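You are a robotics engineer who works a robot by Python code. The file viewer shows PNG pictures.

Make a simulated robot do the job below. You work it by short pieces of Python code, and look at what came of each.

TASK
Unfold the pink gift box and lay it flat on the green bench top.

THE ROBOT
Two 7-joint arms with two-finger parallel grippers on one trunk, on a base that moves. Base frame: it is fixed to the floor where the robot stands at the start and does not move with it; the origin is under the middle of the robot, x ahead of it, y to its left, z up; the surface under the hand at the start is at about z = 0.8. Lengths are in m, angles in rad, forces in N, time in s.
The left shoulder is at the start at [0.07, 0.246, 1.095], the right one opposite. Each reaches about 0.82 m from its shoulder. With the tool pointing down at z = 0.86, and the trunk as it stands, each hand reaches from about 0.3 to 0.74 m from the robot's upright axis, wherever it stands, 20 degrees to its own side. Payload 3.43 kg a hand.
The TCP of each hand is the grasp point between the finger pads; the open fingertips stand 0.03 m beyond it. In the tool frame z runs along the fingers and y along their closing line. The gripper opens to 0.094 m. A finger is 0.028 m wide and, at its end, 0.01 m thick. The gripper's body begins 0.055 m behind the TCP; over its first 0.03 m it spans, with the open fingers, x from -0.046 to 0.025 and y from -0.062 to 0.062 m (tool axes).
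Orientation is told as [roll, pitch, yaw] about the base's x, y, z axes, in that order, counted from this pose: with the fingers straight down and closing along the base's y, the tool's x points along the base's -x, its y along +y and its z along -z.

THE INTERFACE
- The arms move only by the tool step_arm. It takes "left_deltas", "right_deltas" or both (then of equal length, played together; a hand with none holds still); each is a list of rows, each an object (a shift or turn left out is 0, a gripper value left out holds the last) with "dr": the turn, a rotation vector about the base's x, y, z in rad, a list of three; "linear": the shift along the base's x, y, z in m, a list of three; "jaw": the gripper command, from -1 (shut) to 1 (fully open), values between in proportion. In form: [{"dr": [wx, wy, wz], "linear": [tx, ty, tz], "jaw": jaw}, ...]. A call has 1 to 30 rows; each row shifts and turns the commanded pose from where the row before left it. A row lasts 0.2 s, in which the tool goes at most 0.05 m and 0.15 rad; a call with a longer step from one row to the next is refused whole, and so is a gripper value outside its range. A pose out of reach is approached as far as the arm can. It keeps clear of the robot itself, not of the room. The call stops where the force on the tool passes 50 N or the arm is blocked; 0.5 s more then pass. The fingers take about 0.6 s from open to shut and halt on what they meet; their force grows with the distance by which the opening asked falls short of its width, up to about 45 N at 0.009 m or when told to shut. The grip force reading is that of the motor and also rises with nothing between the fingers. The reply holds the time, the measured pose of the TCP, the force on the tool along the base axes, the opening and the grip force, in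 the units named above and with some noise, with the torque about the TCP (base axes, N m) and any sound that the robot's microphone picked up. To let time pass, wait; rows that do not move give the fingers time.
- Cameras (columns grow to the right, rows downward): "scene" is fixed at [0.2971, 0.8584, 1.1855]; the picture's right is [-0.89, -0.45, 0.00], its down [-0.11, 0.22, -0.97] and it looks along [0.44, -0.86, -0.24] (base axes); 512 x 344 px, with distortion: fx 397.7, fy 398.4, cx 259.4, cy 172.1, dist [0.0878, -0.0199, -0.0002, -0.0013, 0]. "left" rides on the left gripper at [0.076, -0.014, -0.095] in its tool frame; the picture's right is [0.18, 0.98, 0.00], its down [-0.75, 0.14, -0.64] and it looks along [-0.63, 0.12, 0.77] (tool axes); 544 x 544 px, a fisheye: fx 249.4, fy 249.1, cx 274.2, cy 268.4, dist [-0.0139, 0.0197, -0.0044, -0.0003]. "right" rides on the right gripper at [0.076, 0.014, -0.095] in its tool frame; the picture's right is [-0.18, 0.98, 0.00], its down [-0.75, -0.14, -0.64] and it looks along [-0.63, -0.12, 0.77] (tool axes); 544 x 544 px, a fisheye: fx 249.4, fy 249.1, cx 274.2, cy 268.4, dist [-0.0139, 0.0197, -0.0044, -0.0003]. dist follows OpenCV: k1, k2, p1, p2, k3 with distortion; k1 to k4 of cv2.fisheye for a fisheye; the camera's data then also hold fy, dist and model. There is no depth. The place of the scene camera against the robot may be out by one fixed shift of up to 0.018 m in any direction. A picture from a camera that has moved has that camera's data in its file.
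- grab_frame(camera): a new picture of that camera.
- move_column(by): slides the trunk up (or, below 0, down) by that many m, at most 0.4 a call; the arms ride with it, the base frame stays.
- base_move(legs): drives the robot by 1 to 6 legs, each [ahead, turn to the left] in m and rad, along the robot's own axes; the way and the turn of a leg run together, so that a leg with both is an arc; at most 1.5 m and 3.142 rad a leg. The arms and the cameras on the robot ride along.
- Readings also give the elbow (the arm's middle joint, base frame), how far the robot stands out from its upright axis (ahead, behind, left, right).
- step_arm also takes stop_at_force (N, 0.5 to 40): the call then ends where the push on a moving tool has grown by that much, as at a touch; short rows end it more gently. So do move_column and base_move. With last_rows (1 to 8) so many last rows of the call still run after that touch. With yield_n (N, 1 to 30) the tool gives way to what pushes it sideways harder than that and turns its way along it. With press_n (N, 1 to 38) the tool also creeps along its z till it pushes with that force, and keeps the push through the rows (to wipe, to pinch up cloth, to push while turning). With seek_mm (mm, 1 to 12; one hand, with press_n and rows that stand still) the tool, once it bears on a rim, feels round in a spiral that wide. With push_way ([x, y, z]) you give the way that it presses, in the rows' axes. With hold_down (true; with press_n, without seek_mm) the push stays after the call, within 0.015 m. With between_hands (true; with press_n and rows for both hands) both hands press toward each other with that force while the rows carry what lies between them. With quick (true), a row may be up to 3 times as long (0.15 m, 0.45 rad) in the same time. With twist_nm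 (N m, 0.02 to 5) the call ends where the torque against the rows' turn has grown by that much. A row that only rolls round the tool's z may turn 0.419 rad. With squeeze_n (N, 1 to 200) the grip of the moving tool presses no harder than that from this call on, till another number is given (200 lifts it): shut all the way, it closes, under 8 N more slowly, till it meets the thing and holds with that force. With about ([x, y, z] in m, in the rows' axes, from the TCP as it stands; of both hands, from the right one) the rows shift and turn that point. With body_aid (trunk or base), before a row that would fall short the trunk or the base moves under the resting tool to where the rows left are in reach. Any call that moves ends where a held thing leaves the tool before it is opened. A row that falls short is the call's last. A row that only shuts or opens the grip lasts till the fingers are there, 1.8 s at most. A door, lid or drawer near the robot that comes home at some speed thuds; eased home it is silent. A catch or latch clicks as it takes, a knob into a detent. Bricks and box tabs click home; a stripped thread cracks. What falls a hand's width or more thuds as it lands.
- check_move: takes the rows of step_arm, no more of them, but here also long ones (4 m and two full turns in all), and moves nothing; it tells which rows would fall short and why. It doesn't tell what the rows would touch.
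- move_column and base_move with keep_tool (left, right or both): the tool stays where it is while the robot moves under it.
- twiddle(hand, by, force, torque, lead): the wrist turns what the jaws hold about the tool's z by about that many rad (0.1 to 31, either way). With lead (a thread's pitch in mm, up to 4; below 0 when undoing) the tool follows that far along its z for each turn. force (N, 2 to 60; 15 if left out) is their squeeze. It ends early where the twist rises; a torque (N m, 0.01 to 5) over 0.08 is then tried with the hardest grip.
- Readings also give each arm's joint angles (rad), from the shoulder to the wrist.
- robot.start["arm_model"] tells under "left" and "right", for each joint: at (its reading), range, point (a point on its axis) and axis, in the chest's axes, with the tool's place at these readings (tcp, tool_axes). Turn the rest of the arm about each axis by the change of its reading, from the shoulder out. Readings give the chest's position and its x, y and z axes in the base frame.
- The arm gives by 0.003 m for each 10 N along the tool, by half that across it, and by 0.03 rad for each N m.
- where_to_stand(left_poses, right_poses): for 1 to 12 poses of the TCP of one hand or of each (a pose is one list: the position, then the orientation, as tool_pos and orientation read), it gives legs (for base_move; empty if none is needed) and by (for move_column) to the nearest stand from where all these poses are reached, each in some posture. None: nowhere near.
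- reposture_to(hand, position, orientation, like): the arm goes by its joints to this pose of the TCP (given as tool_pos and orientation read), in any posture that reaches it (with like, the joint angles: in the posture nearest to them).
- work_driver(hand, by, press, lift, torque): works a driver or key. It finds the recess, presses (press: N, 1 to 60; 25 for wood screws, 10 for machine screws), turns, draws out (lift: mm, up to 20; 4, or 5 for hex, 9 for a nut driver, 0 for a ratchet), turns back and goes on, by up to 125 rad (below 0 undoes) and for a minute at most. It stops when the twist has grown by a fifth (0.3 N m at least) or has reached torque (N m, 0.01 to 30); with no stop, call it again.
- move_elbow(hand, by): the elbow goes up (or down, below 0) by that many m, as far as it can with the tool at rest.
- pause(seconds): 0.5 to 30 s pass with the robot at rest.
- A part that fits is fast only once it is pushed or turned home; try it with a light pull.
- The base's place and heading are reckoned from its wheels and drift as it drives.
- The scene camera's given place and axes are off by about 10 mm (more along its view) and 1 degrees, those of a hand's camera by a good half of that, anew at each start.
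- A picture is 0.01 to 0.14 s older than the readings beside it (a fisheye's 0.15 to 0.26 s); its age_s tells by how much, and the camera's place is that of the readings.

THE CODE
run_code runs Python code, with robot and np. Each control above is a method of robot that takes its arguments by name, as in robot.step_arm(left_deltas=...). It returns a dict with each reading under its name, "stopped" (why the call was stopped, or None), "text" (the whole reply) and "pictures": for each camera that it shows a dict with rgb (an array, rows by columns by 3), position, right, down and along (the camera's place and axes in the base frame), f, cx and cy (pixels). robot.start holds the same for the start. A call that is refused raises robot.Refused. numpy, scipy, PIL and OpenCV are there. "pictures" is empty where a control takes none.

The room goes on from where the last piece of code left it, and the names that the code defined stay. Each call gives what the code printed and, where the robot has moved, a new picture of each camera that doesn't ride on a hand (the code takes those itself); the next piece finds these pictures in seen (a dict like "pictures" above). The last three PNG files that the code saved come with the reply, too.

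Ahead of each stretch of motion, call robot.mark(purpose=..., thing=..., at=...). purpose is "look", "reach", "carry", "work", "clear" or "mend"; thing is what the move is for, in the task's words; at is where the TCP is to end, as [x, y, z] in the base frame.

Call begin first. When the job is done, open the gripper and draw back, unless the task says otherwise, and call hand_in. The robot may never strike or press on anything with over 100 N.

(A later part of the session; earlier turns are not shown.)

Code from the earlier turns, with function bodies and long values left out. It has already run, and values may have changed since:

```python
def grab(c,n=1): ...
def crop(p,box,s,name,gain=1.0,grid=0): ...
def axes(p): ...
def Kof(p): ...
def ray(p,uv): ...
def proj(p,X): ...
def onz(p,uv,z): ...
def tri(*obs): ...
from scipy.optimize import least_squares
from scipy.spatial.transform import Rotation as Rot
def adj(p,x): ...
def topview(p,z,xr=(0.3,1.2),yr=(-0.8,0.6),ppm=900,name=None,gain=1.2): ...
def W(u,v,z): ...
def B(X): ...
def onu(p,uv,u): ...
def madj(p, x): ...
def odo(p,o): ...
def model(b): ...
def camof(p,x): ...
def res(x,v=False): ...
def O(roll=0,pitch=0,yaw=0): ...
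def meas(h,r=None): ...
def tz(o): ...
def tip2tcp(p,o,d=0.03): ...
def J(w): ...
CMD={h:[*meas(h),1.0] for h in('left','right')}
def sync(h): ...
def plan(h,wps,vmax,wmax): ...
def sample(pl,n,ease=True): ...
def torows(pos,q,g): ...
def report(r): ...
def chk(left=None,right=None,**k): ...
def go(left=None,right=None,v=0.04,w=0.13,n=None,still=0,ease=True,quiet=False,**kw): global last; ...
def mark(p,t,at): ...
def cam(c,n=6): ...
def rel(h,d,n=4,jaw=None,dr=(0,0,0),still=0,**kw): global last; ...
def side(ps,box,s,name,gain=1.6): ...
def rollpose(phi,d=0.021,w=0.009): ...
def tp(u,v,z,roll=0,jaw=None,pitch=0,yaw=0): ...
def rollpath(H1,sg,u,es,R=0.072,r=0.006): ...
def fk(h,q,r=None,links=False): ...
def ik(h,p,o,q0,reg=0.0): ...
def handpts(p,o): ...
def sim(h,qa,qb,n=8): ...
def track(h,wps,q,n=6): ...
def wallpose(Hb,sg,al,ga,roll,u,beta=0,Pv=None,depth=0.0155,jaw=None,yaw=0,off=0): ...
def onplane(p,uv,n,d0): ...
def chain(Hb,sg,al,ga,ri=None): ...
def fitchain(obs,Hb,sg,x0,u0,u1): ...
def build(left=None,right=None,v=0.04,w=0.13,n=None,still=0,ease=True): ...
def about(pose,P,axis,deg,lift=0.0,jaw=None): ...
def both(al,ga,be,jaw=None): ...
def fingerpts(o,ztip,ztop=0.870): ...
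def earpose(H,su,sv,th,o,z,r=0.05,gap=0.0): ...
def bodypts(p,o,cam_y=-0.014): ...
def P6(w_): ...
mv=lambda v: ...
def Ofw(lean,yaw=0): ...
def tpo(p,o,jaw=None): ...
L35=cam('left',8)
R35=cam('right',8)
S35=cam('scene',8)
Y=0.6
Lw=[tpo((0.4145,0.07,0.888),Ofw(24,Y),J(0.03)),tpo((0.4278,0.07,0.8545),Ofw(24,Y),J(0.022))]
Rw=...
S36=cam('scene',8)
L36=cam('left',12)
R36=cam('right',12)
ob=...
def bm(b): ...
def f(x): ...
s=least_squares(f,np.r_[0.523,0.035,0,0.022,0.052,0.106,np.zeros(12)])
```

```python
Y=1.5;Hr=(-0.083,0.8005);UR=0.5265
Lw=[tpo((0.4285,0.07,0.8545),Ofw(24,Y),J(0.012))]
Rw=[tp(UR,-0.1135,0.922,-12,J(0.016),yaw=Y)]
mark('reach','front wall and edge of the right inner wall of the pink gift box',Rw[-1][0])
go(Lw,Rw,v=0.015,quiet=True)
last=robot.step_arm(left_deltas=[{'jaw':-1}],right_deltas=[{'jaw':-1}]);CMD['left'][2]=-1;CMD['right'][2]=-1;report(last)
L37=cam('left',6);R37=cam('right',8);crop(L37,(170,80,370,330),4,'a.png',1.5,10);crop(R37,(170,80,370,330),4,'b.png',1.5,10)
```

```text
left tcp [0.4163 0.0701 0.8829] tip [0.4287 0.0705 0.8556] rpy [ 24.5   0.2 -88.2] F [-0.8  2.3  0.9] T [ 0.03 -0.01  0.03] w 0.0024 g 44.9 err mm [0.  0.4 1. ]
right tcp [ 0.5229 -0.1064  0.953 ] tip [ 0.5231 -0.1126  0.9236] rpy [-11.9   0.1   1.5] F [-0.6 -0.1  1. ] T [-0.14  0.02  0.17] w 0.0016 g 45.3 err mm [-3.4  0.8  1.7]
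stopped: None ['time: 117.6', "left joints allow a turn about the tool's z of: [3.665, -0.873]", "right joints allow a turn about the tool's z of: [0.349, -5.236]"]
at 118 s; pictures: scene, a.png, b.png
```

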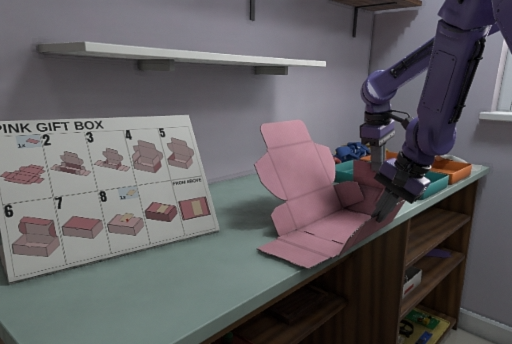

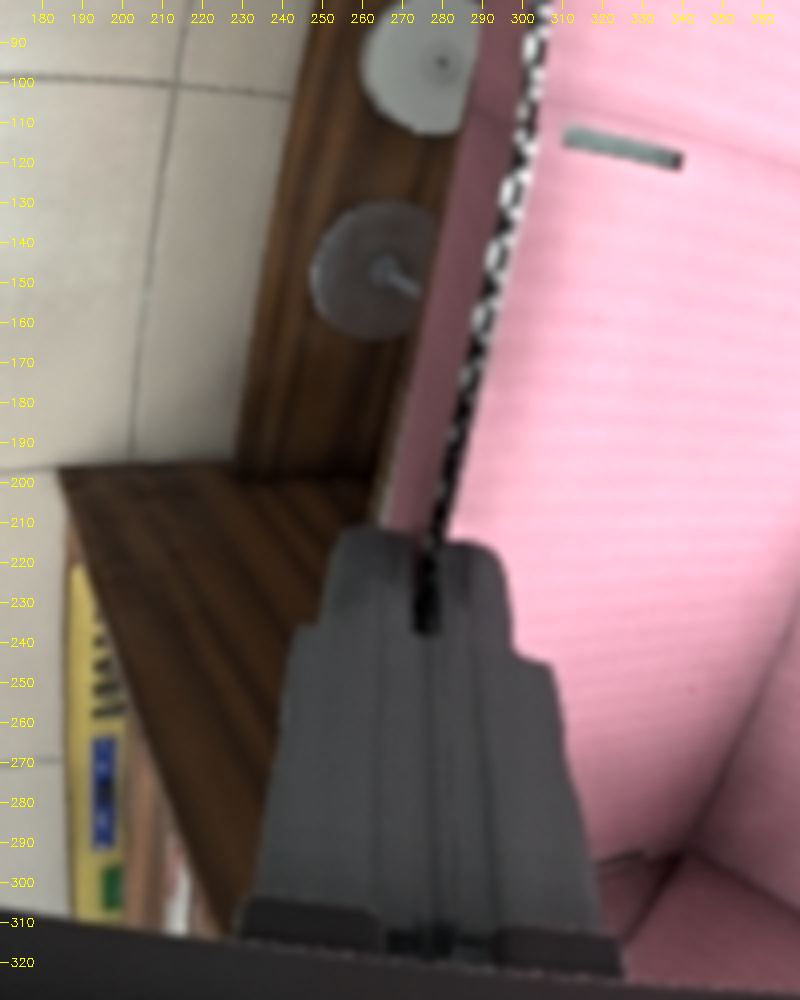

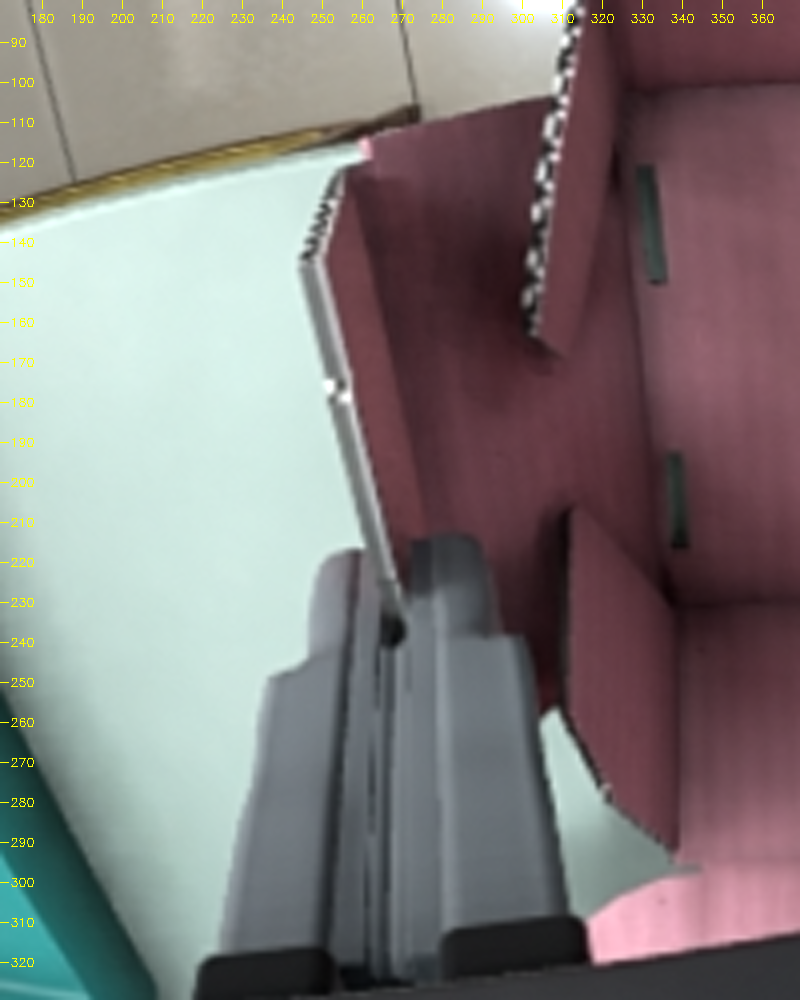

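```python
CMD['right'][0]=CMD['right'][0]+np.array([0,0.0006,0.0012])
L00=(CMD['left'][0].copy(),CMD['left'][1],-1)
ax=(np.cos(np.radians(Y)),np.sin(np.radians(Y)),0);Pl=(0.524,0.149,0.7987)
def rw(al,ga,jaw=None):
    p,o,j=wallpose(Hr,-1,al,ga,ga,UR,yaw=Y,depth=0.0172,jaw=jaw)
    T=p+0.03*tz(o);return (p+np.array([-(T[1]+0.1126)*np.tan(np.radians(Y)),0,0]),o,j)
def both2(al,ga,be,h): return about(L00,Pl,ax,-be,h),about(rw(al,ga),Pl,ax,-be,h)
print(rw(32,-12)[0]-CMD['right'][0])
A_=[rw(a,g) for a,g in[(31.5,0),(30.5,12),(29,25),(26,38),(21,51),(15,61)]]
seq=[both2(*x) for x in[(27,52,0.5,0.001),(41,47,3,0.005),(56,58,8,0.013),(71,72,13,0.022),(86,86,18,0.03),(100,99,22,0.036),(114,112,26,0.04)]]
for s_ in seq: print(s_[1][0]+0.03*tz(s_[1][1]),s_[1][1].as_euler('xyz',degrees=True)[0].round(1),bodypts(*s_[1][:2])[0][:,2].min().round(3),s_[0][0])
chk([L00]*6+[s_[0] for s_ in seq],A_+[s_[1] for s_ in seq],v=0.018,w=0.12)
```

```text
[0.     0.0002 0.0008]
[ 0.5278 -0.1633  0.9099] 51.5 0.914 [0.4163 0.0704 0.8836]
[ 0.528  -0.1711  0.9211] 44.0 0.939 [0.4162 0.0741 0.8908]
[ 0.5283 -0.1831  0.9355] 50.0 0.943 [0.416  0.082  0.9047]
[ 0.5286 -0.1928  0.946 ] 59.0 0.937 [0.4158 0.0904 0.919 ]
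[ 0.5287 -0.1975  0.9532] 68.0 0.928 [0.4155 0.0991 0.9315]
[ 0.5288 -0.1985  0.9526] 77.0 0.911 [0.4153 0.1064 0.9405]
[ 0.5287 -0.1948  0.9488] 86.0 0.893 [0.4151 0.1139 0.947 ]
21 every row is in reach
at 118 s; pictures: scene
```

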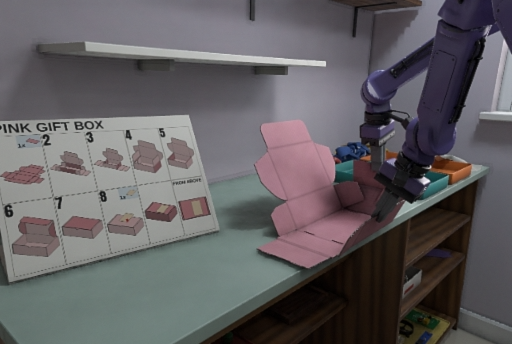

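```python
mark('work','bend the right wall fold of the pink gift box past straight',A_[-1][0])
go(None,A_,v=0.012,w=0.10,still=1)
R38=cam('right',6);S38=cam('scene',8);crop(R38,(0,0,544,544),2,'a.png',1.3,50);crop(S38,(230,110,430,280),6,'c.png',1.5,10)
```

```text
left tcp [0.4169 0.0697 0.8831] tip [0.4294 0.0702 0.8558] rpy [ 24.5   0.2 -88.4] F [0.1 0.8 0.2] T [-0.02 -0.04 -0.07] w 0.0024 g 45.0 err mm [0.6 0.  1.2]
right tcp [ 0.5266 -0.181   0.9195] tip [ 0.5259 -0.1547  0.9051] rpy [61.2  0.3  1.5] F [-0.3 -0.4 -0.4] T [-0.11  0.14  0.3 ] w 0.0016 g 45.2 err mm [-1.6 -0.6  0.2]
stopped: None ['time: 121.7', "right joints allow a turn about the tool's z of: [3.316, -3.316]"]
at 122 s; pictures: scene, a.png, c.png
```

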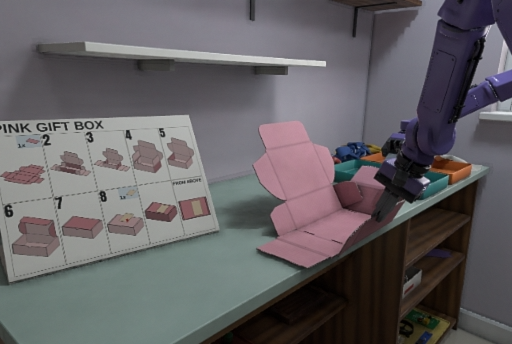

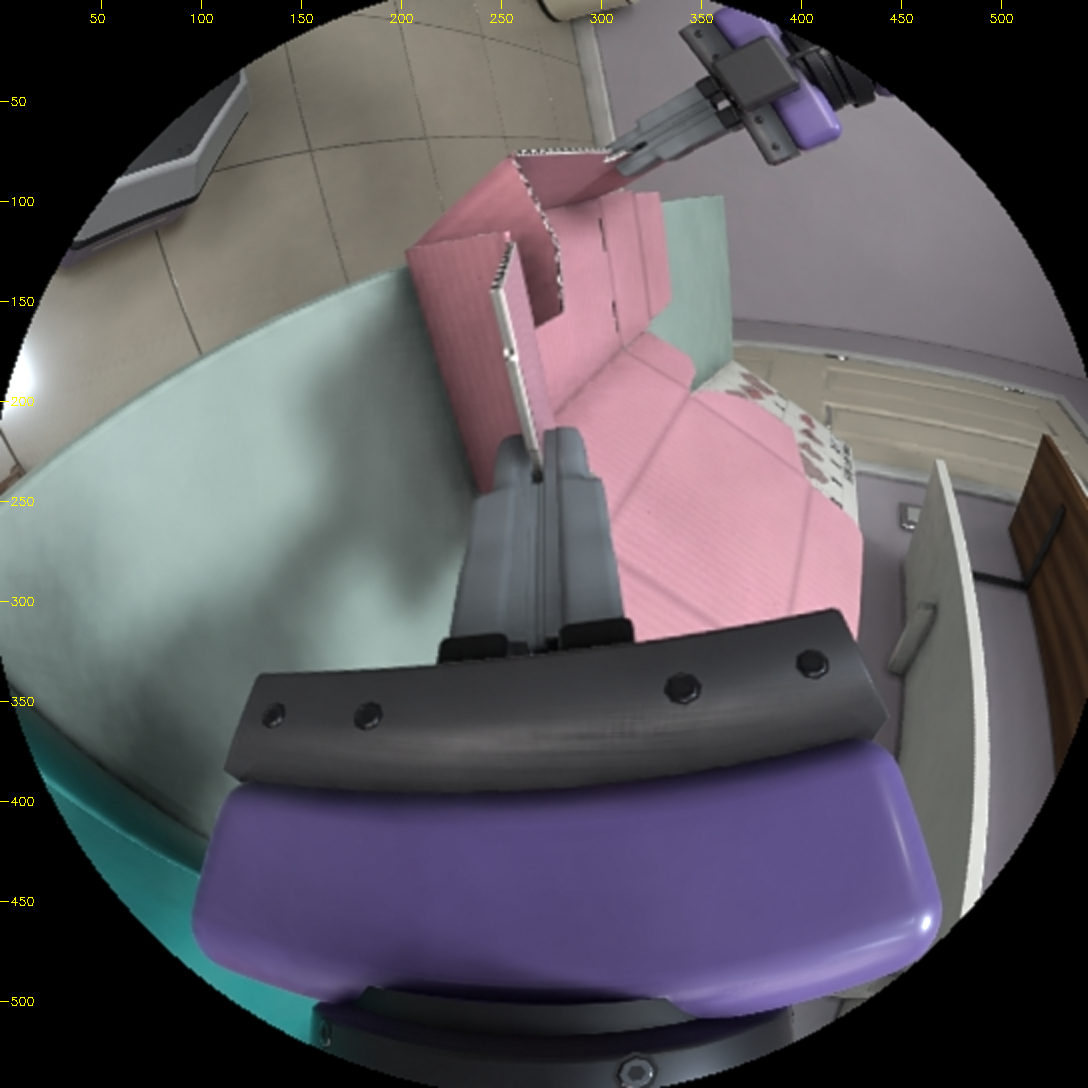

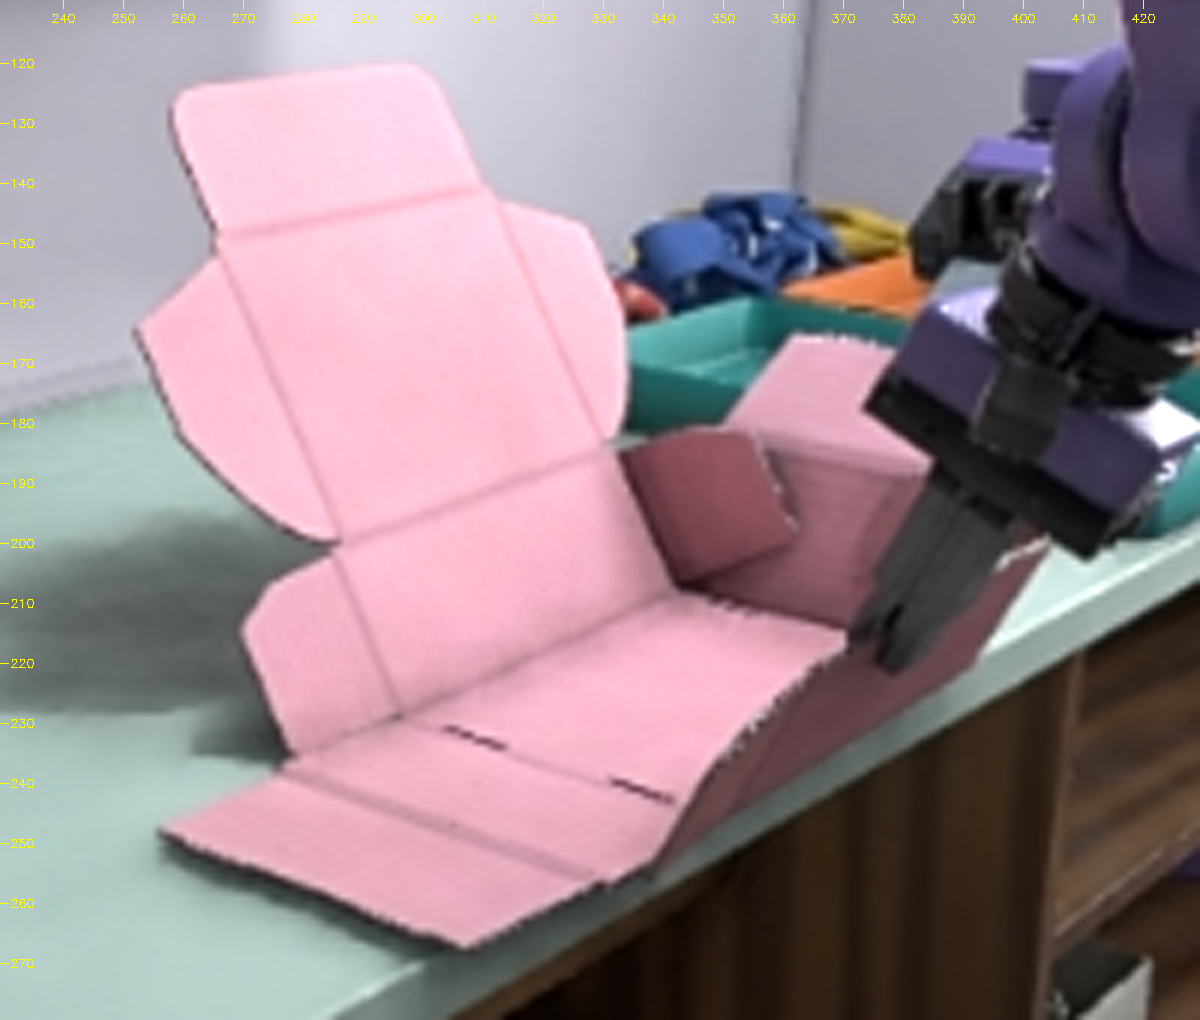

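```python
import inspect
print(len(seq))
for s in seq: print(s)
p=cam('scene',6); crop(p,(0,0,512,344),2,'a.png')
pl=cam('left',4); crop(pl,(0,0,544,544),2,'b.png')
pr=cam('right',4); crop(pr,(0,0,544,544),2,'c.png')
```

```text
7
((array([0.4163, 0.0704, 0.8836]), Rotation.from_matrix(array([[ 0.0262,  0.9131, -0.4068],
                            [-0.9996,  0.0275, -0.0027],
                            [ 0.0087,  0.4067,  0.9135]])), -1), (array([ 0.5284, -0.1868,  0.9285]), Rotation.from_matrix(array([[ 0.9997, -0.0163,  0.0205],
                            [ 0.0262,  0.6223, -0.7823],
                            [ 0.    ,  0.7826,  0.6225]])), None))
((array([0.4162, 0.0741, 0.8908]), Rotation.from_matrix(array([[ 0.0261,  0.9127, -0.4078],
                            [-0.9983,  0.0452,  0.0371],
                            [ 0.0523,  0.4062,  0.9123]])), -1), (array([ 0.5286, -0.1919,  0.9427]), Rotation.from_matrix(array([[ 0.9997, -0.0188,  0.0182],
                            [ 0.0262,  0.7191, -0.6944],
                            [-0.    ,  0.6947,  0.7193]])), None))
((array([0.416 , 0.082 , 0.9047]), Rotation.from_matrix(array([[ 0.0259,  0.9118, -0.4099],
                            [-0.9899,  0.0805,  0.1165],
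                            [ 0.1392,  0.4028,  0.9047]])), -1), (array([ 0.5289, -0.2061,  0.9547]), Rotation.from_matrix(array([[ 0.9997, -0.0168,  0.0201],
                            [ 0.0262,  0.6426, -0.7658],
                            [ 0.    ,  0.766 ,  0.6428]])), None))
((array([0.4158, 0.0904, 0.919 ]), Rotation.from_matrix(array([[ 0.0255,  0.9108, -0.412 ],
                            [-0.974 ,  0.1154,  0.1948],
                            [ 0.225 ,  0.3963,  0.8901]])), -1), (array([ 0.5293, -0.2185,  0.9615]), Rotation.from_matrix(array([[ 0.9997, -0.0135,  0.0224],
                            [ 0.0262,  0.5149, -0.8569],
                            [-0.    ,  0.8572,  0.515 ]])), None))
((array([0.4155, 0.0991, 0.9315]), Rotation.from_matrix(array([[ 0.0249,  0.9099, -0.414 ],
                            [-0.9507,  0.1496,  0.2716],
                            [ 0.309 ,  0.3868,  0.8688]])), -1), (array([ 0.5295, -0.2253,  0.9644]), Rotation.from_matrix(array([[ 0.9997, -0.0098,  0.0243],
                            [ 0.0262,  0.3745, -0.9269],
                            [ 0.    ,  0.9272,  0.3746]])), None))
((array([0.4153, 0.1064, 0.9405]), Rotation.from_matrix(array([[ 0.0243,  0.9092, -0.4156],
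                            [-0.9269,  0.1762,  0.3315],
                            [ 0.3746,  0.3771,  0.847 ]])), -1), (array([ 0.5295, -0.2278,  0.9594]), Rotation.from_matrix(array([[ 0.9997, -0.0059,  0.0255],
                            [ 0.0262,  0.2249, -0.974 ],
                            [ 0.    ,  0.9744,  0.225 ]])), None))
((array([0.4151, 0.1139, 0.947 ]), Rotation.from_matrix(array([[ 0.0235,  0.9086, -0.4171],
                            [-0.8985,  0.2022,  0.3897],
                            [ 0.4384,  0.3656,  0.8211]])), -1), (array([ 0.5294, -0.2248,  0.9509]), Rotation.from_matrix(array([[ 0.9997, -0.0018,  0.0261],
                            [ 0.0262,  0.0697, -0.9972],
                            [ 0.    ,  0.9976,  0.0698]])), None))
at 122 s; pictures: a.png, b.png, c.png
```

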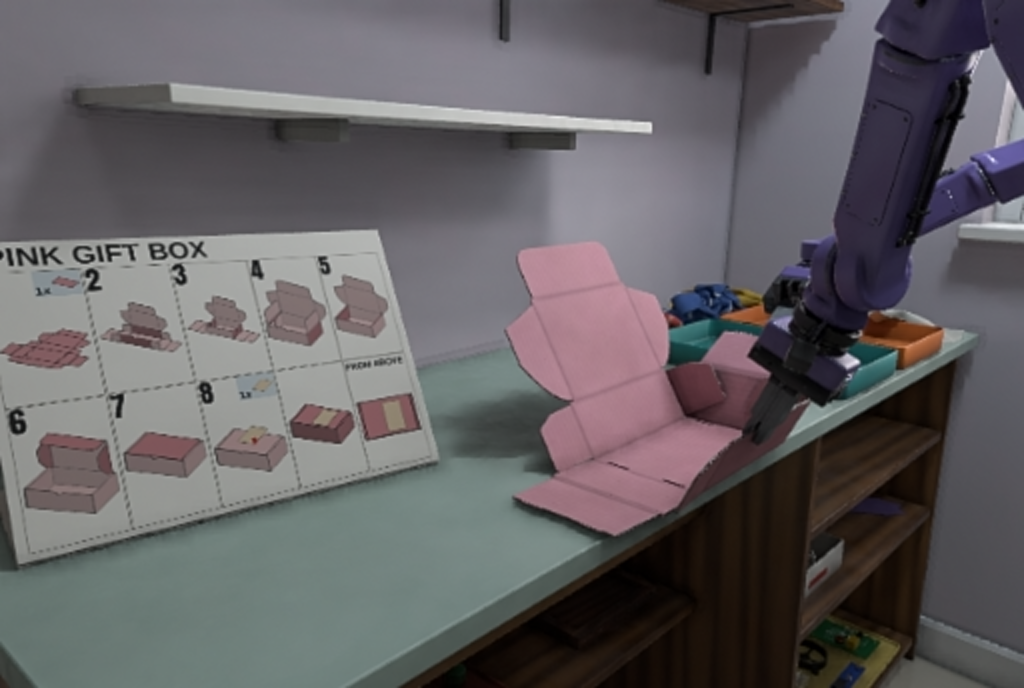

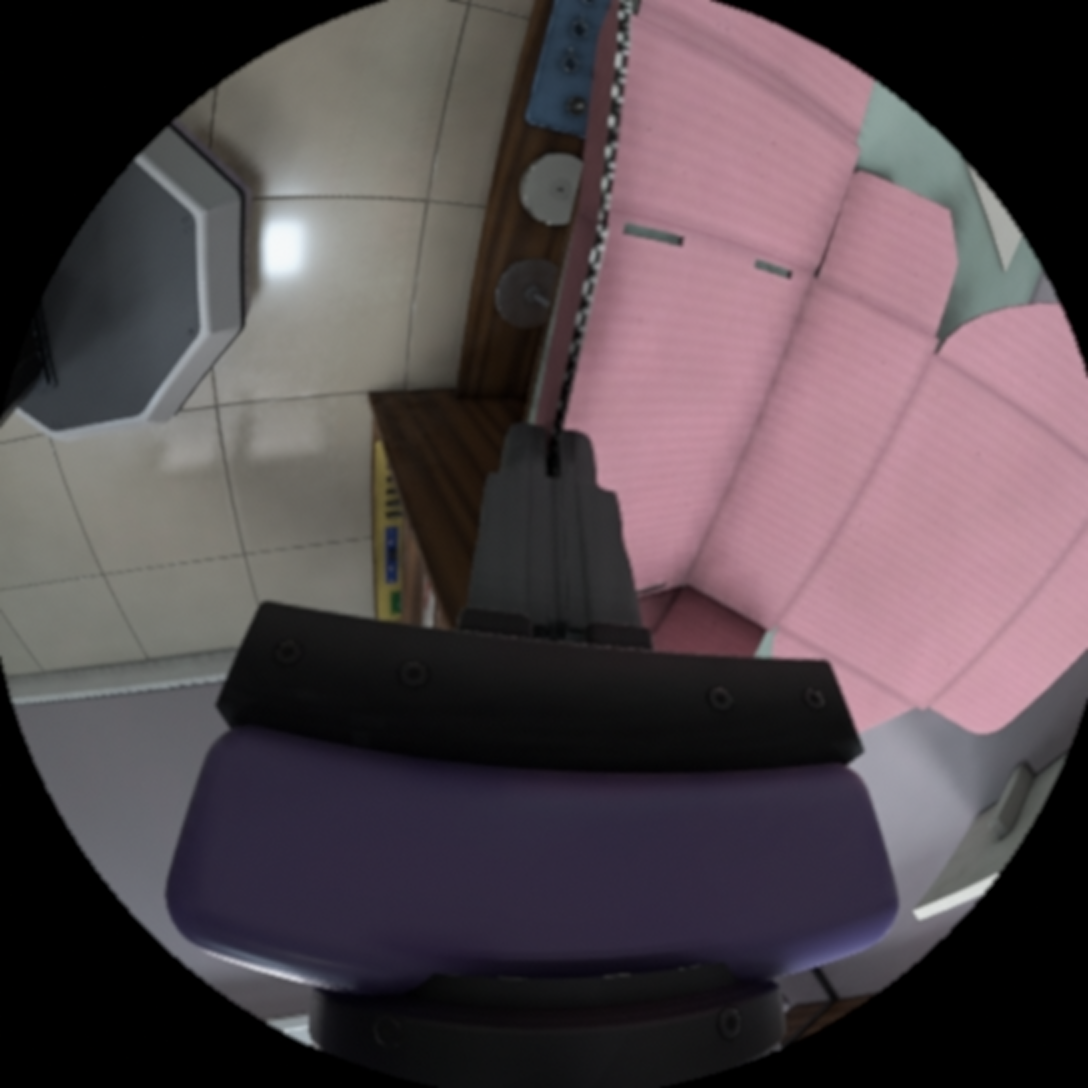

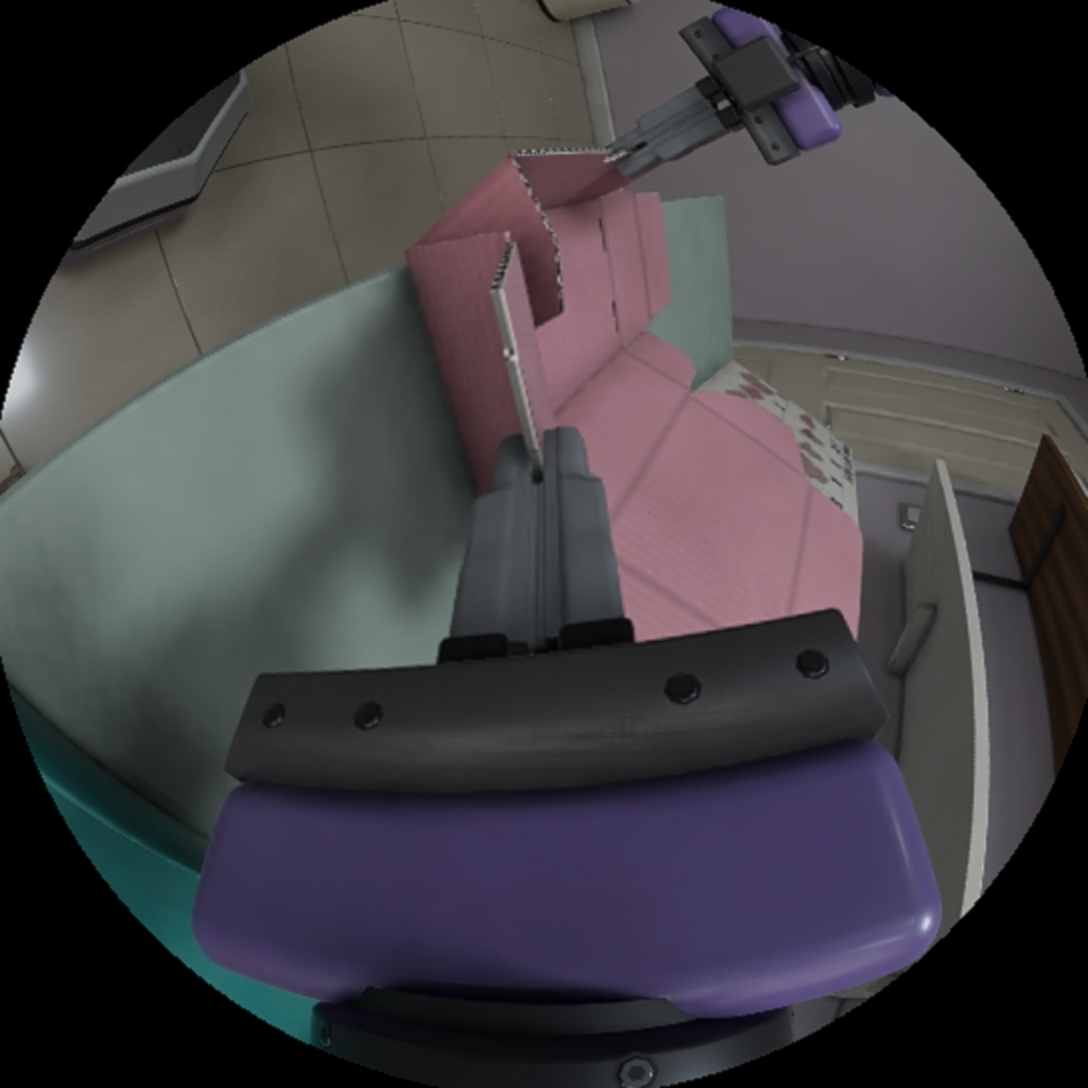

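```python
mark('work','right side wall of the pink gift box',seq[-1][1][0])
go([s[0] for s in seq],[s[1] for s in seq],v=0.012,w=0.075,still=2)
pl=cam('left',4); crop(pl,(0,0,544,544),2,'b.png')
pr=cam('right',4); crop(pr,(0,0,544,544),2,'c.png')
```

```text
left tcp [0.4154 0.1126 0.9461] tip [0.4282 0.1014 0.9214] rpy [ 24.5 -25.2 -88.3] F [ 0.1  1.7 -2.4] T [0.23 0.03 0.08] w 0.0024 g 45.0 err mm [ 0.3 -1.3 -0.9]
right tcp [ 0.5268 -0.2254  0.9503] tip [ 0.5262 -0.1955  0.9484] rpy [86.5  0.2  1.2] F [-0.4 -1.8  0.4] T [0.06 0.15 0.23] w 0.0016 g 45.4 err mm [-2.6 -0.6 -0.6]
stopped: None ['time: 125.6', "left joints allow a turn about the tool's z of: [4.538, -2.618]", "right joints allow a turn about the tool's z of: [3.142, -3.142]"]
at 126 s; pictures: scene, b.png, c.png
```

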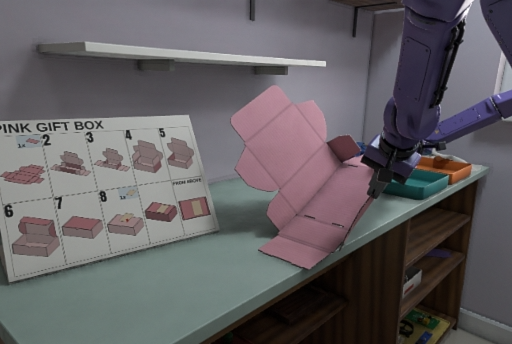

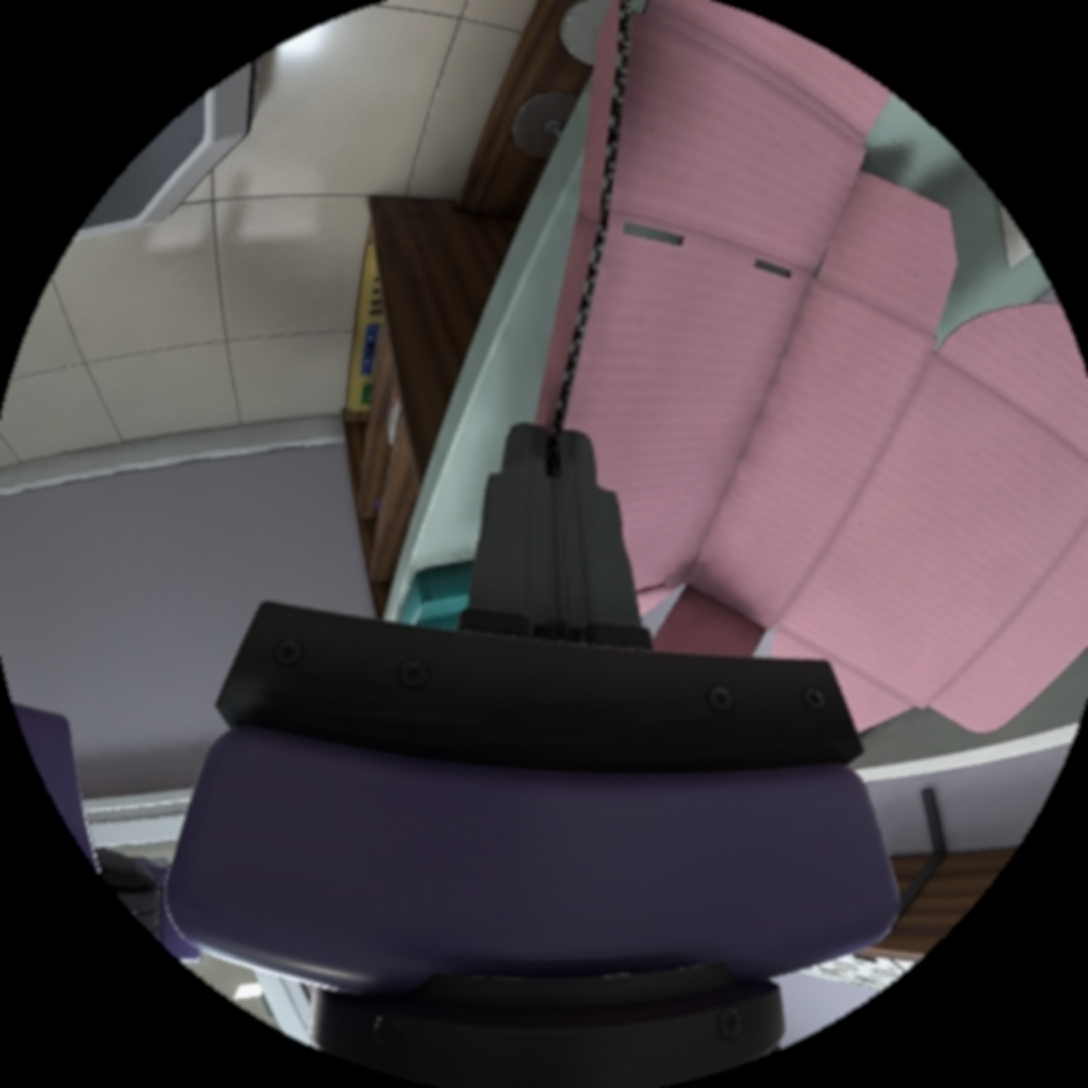

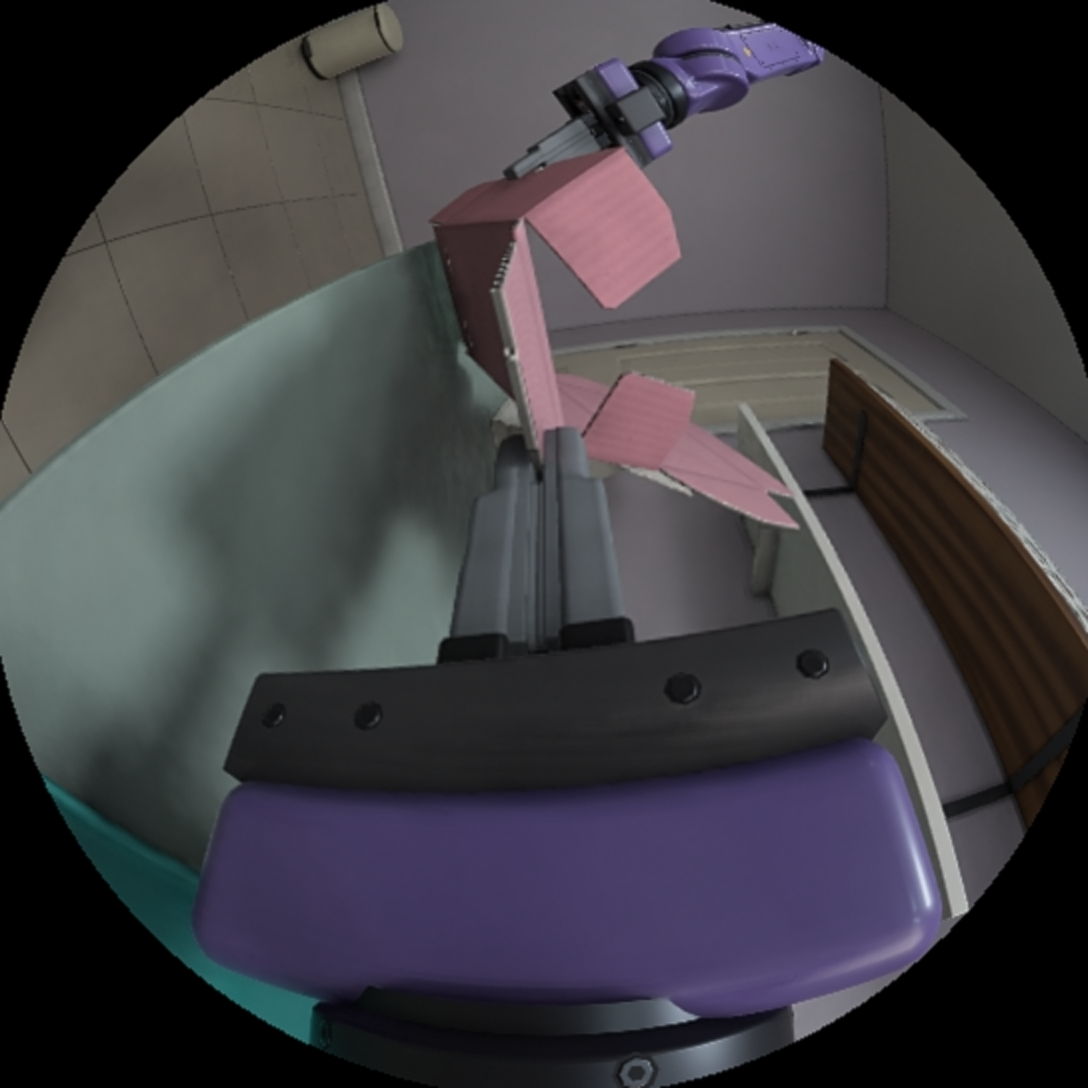

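```python
crop(pr,(200,90,290,170),10,'a.png',gain=1.4,grid=10)
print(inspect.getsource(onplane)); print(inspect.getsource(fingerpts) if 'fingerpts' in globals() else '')
print(Pl,ax,Hr,UR,L00)
```

```text
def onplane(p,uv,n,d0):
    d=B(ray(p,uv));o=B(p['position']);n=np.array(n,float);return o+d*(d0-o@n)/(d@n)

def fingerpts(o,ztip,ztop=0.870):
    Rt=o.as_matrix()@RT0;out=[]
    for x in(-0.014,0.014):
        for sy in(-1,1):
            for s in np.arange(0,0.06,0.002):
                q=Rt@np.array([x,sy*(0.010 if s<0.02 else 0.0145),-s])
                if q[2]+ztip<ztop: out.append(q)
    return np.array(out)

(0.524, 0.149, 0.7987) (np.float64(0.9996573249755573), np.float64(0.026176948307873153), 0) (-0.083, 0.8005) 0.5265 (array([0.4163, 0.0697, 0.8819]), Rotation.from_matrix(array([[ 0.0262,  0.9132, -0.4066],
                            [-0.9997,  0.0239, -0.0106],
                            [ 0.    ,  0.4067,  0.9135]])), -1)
at 126 s; pictures: a.png
```

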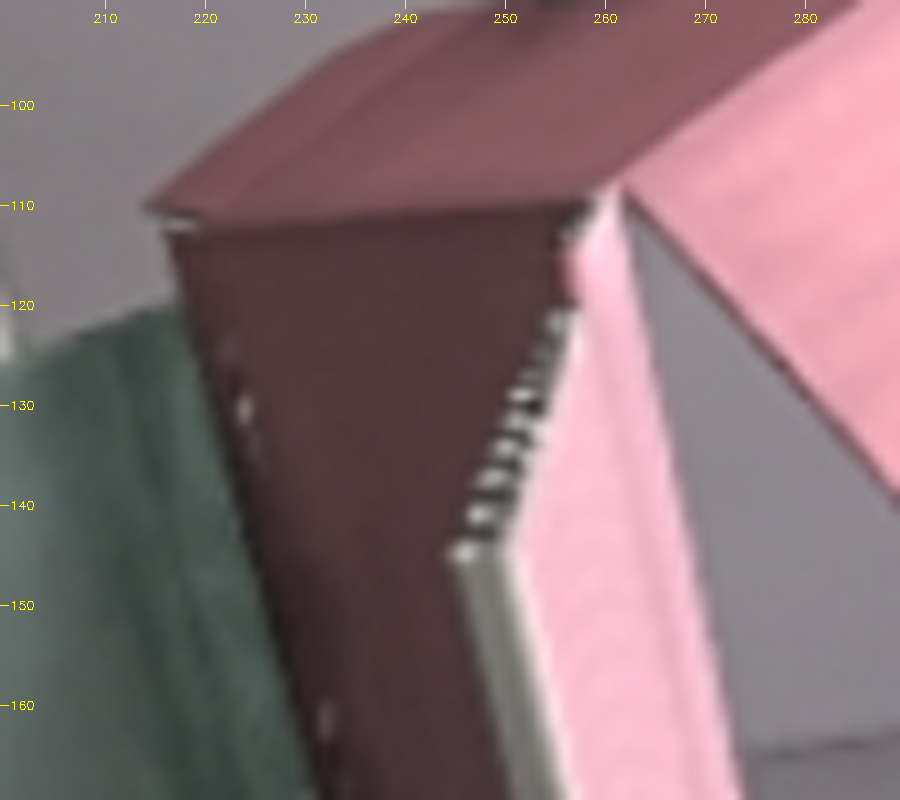

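```python
C0=np.array([0.527,0.0325,0.8005]); Rz=Rot.from_euler('z',Y,degrees=True)
def boxT(beta):
    R=Rot.from_rotvec(np.array(ax,float)*np.radians(-beta))
    P=np.array(Pl)
    return (lambda x:P+R.apply(C0+Rz.apply(np.array(x,float))-P)), R*Rz
def earframe(su,lean,th,beta,sv=-1):
    X,R=boxT(beta);l=np.radians(lean);t=np.radians(th)
    a=np.array([-su*np.sin(l),0,np.cos(l)]);ni=np.array([su*np.cos(l),0,np.sin(l)]);out=np.array([0,sv,0.])
    d=np.cos(t)*ni+np.sin(t)*out;n=np.sin(t)*ni-np.cos(t)*out
    return X((-su*0.073,sv*0.113,0)),R.apply(a),R.apply(d),R.apply(n)
def ear3(su,lean,th,beta,o,s=0.042,r=0.048,gap=0.0,sv=-1):
    H,a,d,n=earframe(su,lean,th,beta,sv)
    F=fingerpts(o,0,1);F=F[F@a+s<0.072]
    k=F@n;c=F[k<k.min()+0.0015].mean(0)
    T=H+s*a+(r-c@d)*d+(0.0015+gap-k.min())*n
    return (tip2tcp(T,o),o,-1)
BE=7
LB=about(L00,Pl,ax,-BE,0)
of=O(8,-12,0)
fe=[ear3(1,24,20,BE,of,gap=0.012)]+[ear3(1,24,t,BE,of) for t in(25,45,65,85,100,115)]
for w_ in fe: print(w_[0]+0.03*tz(w_[1]))
ob=O(8,-18,0)
be_=[ear3(-1,30,20,BE,ob,gap=0.012)]+[ear3(-1,l,t,BE,ob) for t,l in((25,30),(45,33),(65,36),(85,38),(100,38),(115,38))]
print()
for w_ in be_: print(w_[0]+0.03*tz(w_[1]))
e1=both2(103,104,23,0.034);e2=both2(92,93,20,0.022)
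R2=e2[1];R3=(R2[0]-0.035*tz(R2[1])+np.array([0,0,0.002]),R2[1],J(0.022))
print(R2[0],R3[0],[b[:,2].min() for b in bodypts(R3[0],R3[1],0.014)])
R4=tp(0.515,-0.205,0.975,48,-0.7,pitch=-5);R5=tp(0.50,-0.11,0.965,12,-1,pitch=-12)
chk([e1[0],e2[0],e2[0],e2[0],about(L00,Pl,ax,-12,0.004),LB],[e1[1],R2,(R2[0],R2[1],J(0.022)),R3,R4,R5],v=0.03,w=0.12)
```

```text
[ 0.4937 -0.0547  0.8885]
[ 0.4893 -0.0704  0.8883]
[ 0.4814 -0.0857  0.8864]
[ 0.4714 -0.1004  0.8835]
[ 0.4592 -0.1121  0.8793]
[ 0.4471 -0.1289  0.8757]
[ 0.4355 -0.1305  0.8707]

[ 0.5872 -0.0523  0.883 ]
[ 0.5923 -0.0671  0.8821]
[ 0.5889 -0.0909  0.89  ]
[ 0.6029 -0.1018  0.8843]
[ 0.6176 -0.1079  0.8751]
[ 0.629  -0.1182  0.8676]
[ 0.6401 -0.1251  0.86  ]
[ 0.5295 -0.227   0.9517] [ 0.5304 -0.2605  0.9639] [np.float64(0.9206950344333206), np.float64(0.9575401689275665), np.float64(0.988677890802916)]
15 every row is in reach
at 126 s; pictures: scene
```

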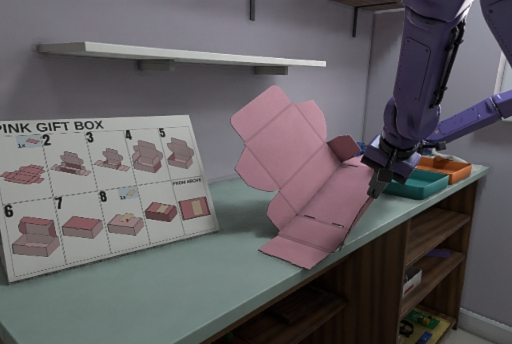

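```python
mark('work','right side wall of the pink gift box',R2[0])
go([e1[0],e2[0]],[e1[1],R2],v=0.015,w=0.09,quiet=True)
report(last)
mark('reach','right front ear of the pink gift box',R5[0])
go(right=[(R2[0],R2[1],J(0.022))],n=2,ease=False,quiet=True)
R4=tp(0.515,-0.215,0.975,50,J(0.018),pitch=-5)
go([e2[0],about(L00,Pl,ax,-12,0.004),LB],[R3,R4,R5],v=0.035,w=0.135,still=1)
pl=cam('left',4); crop(pl,(0,0,544,544),2,'b.png')
pr=cam('right',4); crop(pr,(0,0,544,544),2,'c.png')
p=cam('scene',6); crop(p,(200,60,460,300),4,'a.png')
```

```text
left tcp [0.4149 0.1014 0.9258] tip [0.4276 0.0927 0.9001] rpy [ 24.5 -19.5 -88.3] F [ 0.9 -1.7 -0.2] T [-0.06  0.    0.2 ] w 0.0024 g 44.3 err mm [-0.5 -1.3  0.8]
right tcp [ 0.5276 -0.2268  0.9515] tip [ 0.5269 -0.1981  0.9429] rpy [73.3  0.3  1.4] F [-1.3  2.2  0. ] T [0.01 0.12 0.05] w 0.0016 g 44.7 err mm [-1.9  0.2 -0.2]
stopped: None ['time: 127.1', "left joints allow a turn about the tool's z of: [4.712, -2.443]", "right joints allow a turn about the tool's z of: [3.316, -3.316]"]
left tcp [0.4167 0.0794 0.8918] tip [0.4292 0.0767 0.8646] rpy [ 24.4  -6.6 -88.1] F [ 0.9  0.6 -0.8] T [0.11 0.02 0.02] w 0.0024 g 45.4 err mm [ 0.7 -1.   1.2]
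right tcp [ 0.4919 -0.1142  0.9921] tip [ 0.498  -0.1078  0.9634] rpy [ 12.4 -12.1  -0.2] F [ 0.3 -1.1 -0.4] T [-0.   -0.02  0.  ] w 0.0001 g 34.6 err mm [-2.   2.  -1.6]
stopped: None ['time: 131.1', "left joints allow a turn about the tool's z of: [3.491, -2.967]", "right joints allow a turn about the tool's z of: [2.967, -4.538]"]
at 131 s; pictures: scene, b.png, c.png, a.png
```

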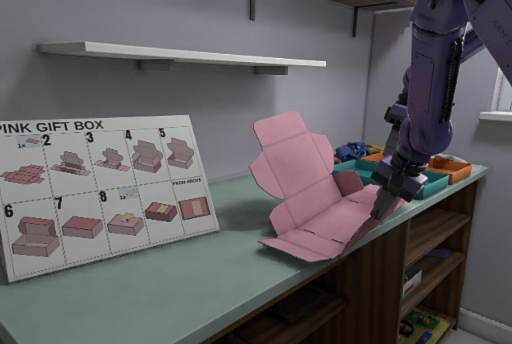

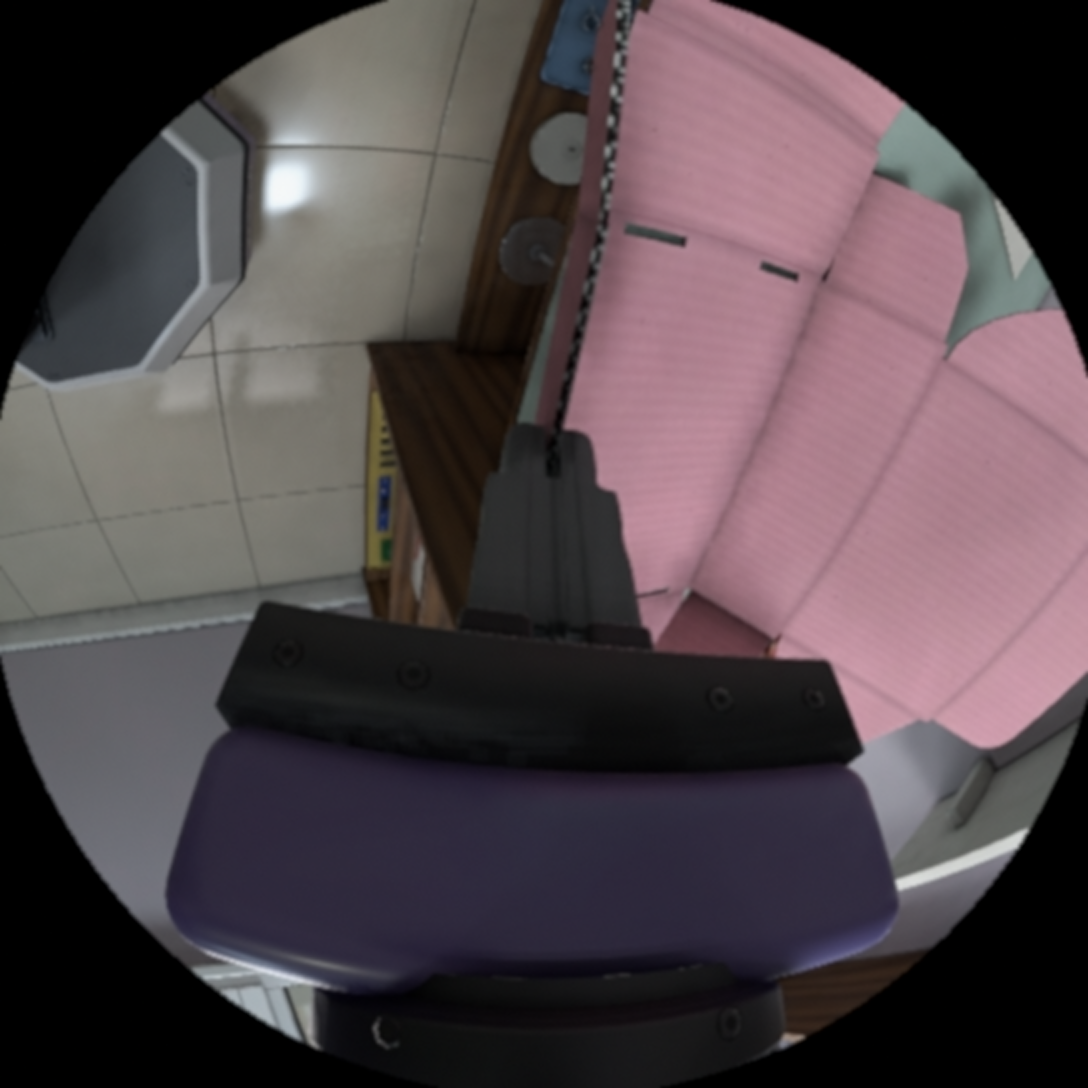

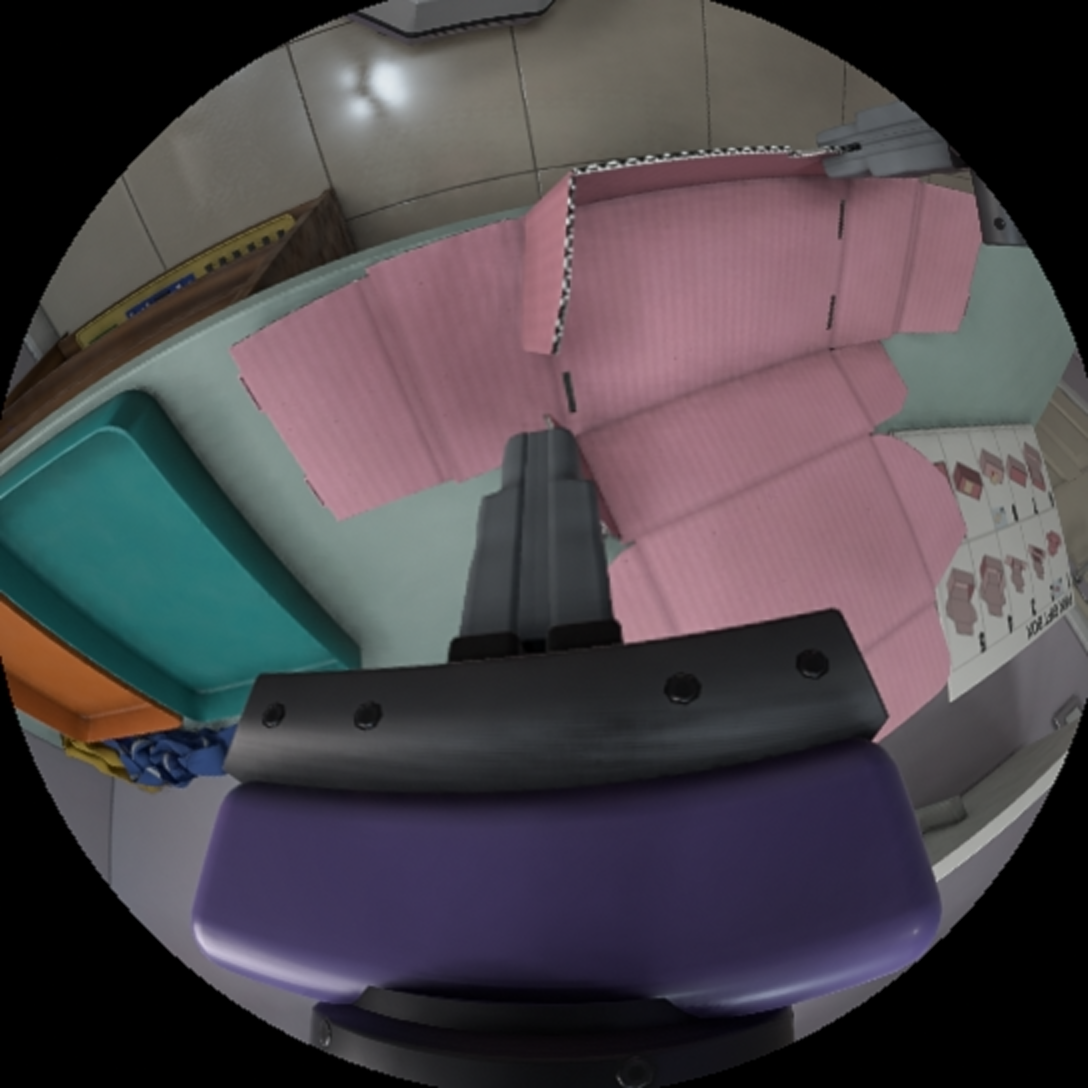

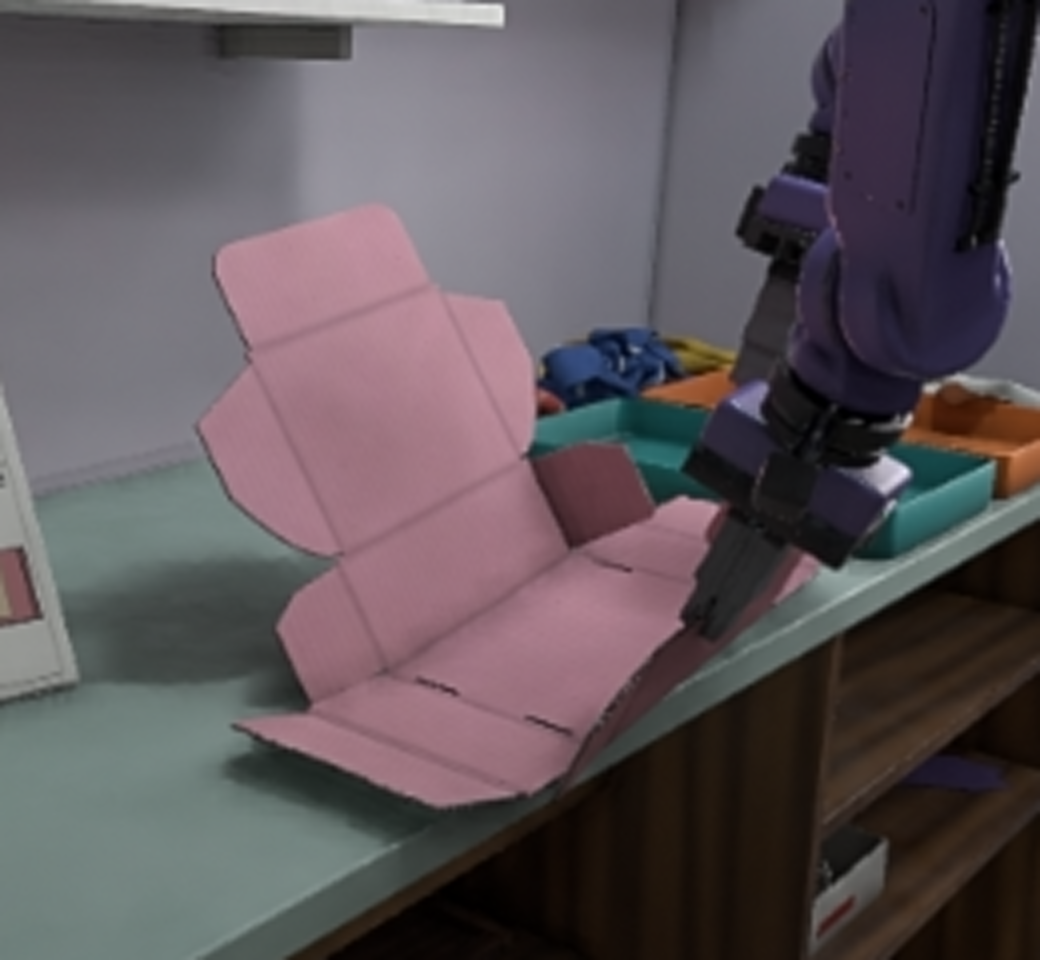

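```python
crop(pr,(390,70,510,230),6,'a.png',grid=10)
crop(p,(250,210,360,275),9,'b.png',grid=10)
crop(pr,(100,70,330,290),4,'c.png',grid=10)
```

```text
at 131 s; pictures: a.png, b.png, c.png
```

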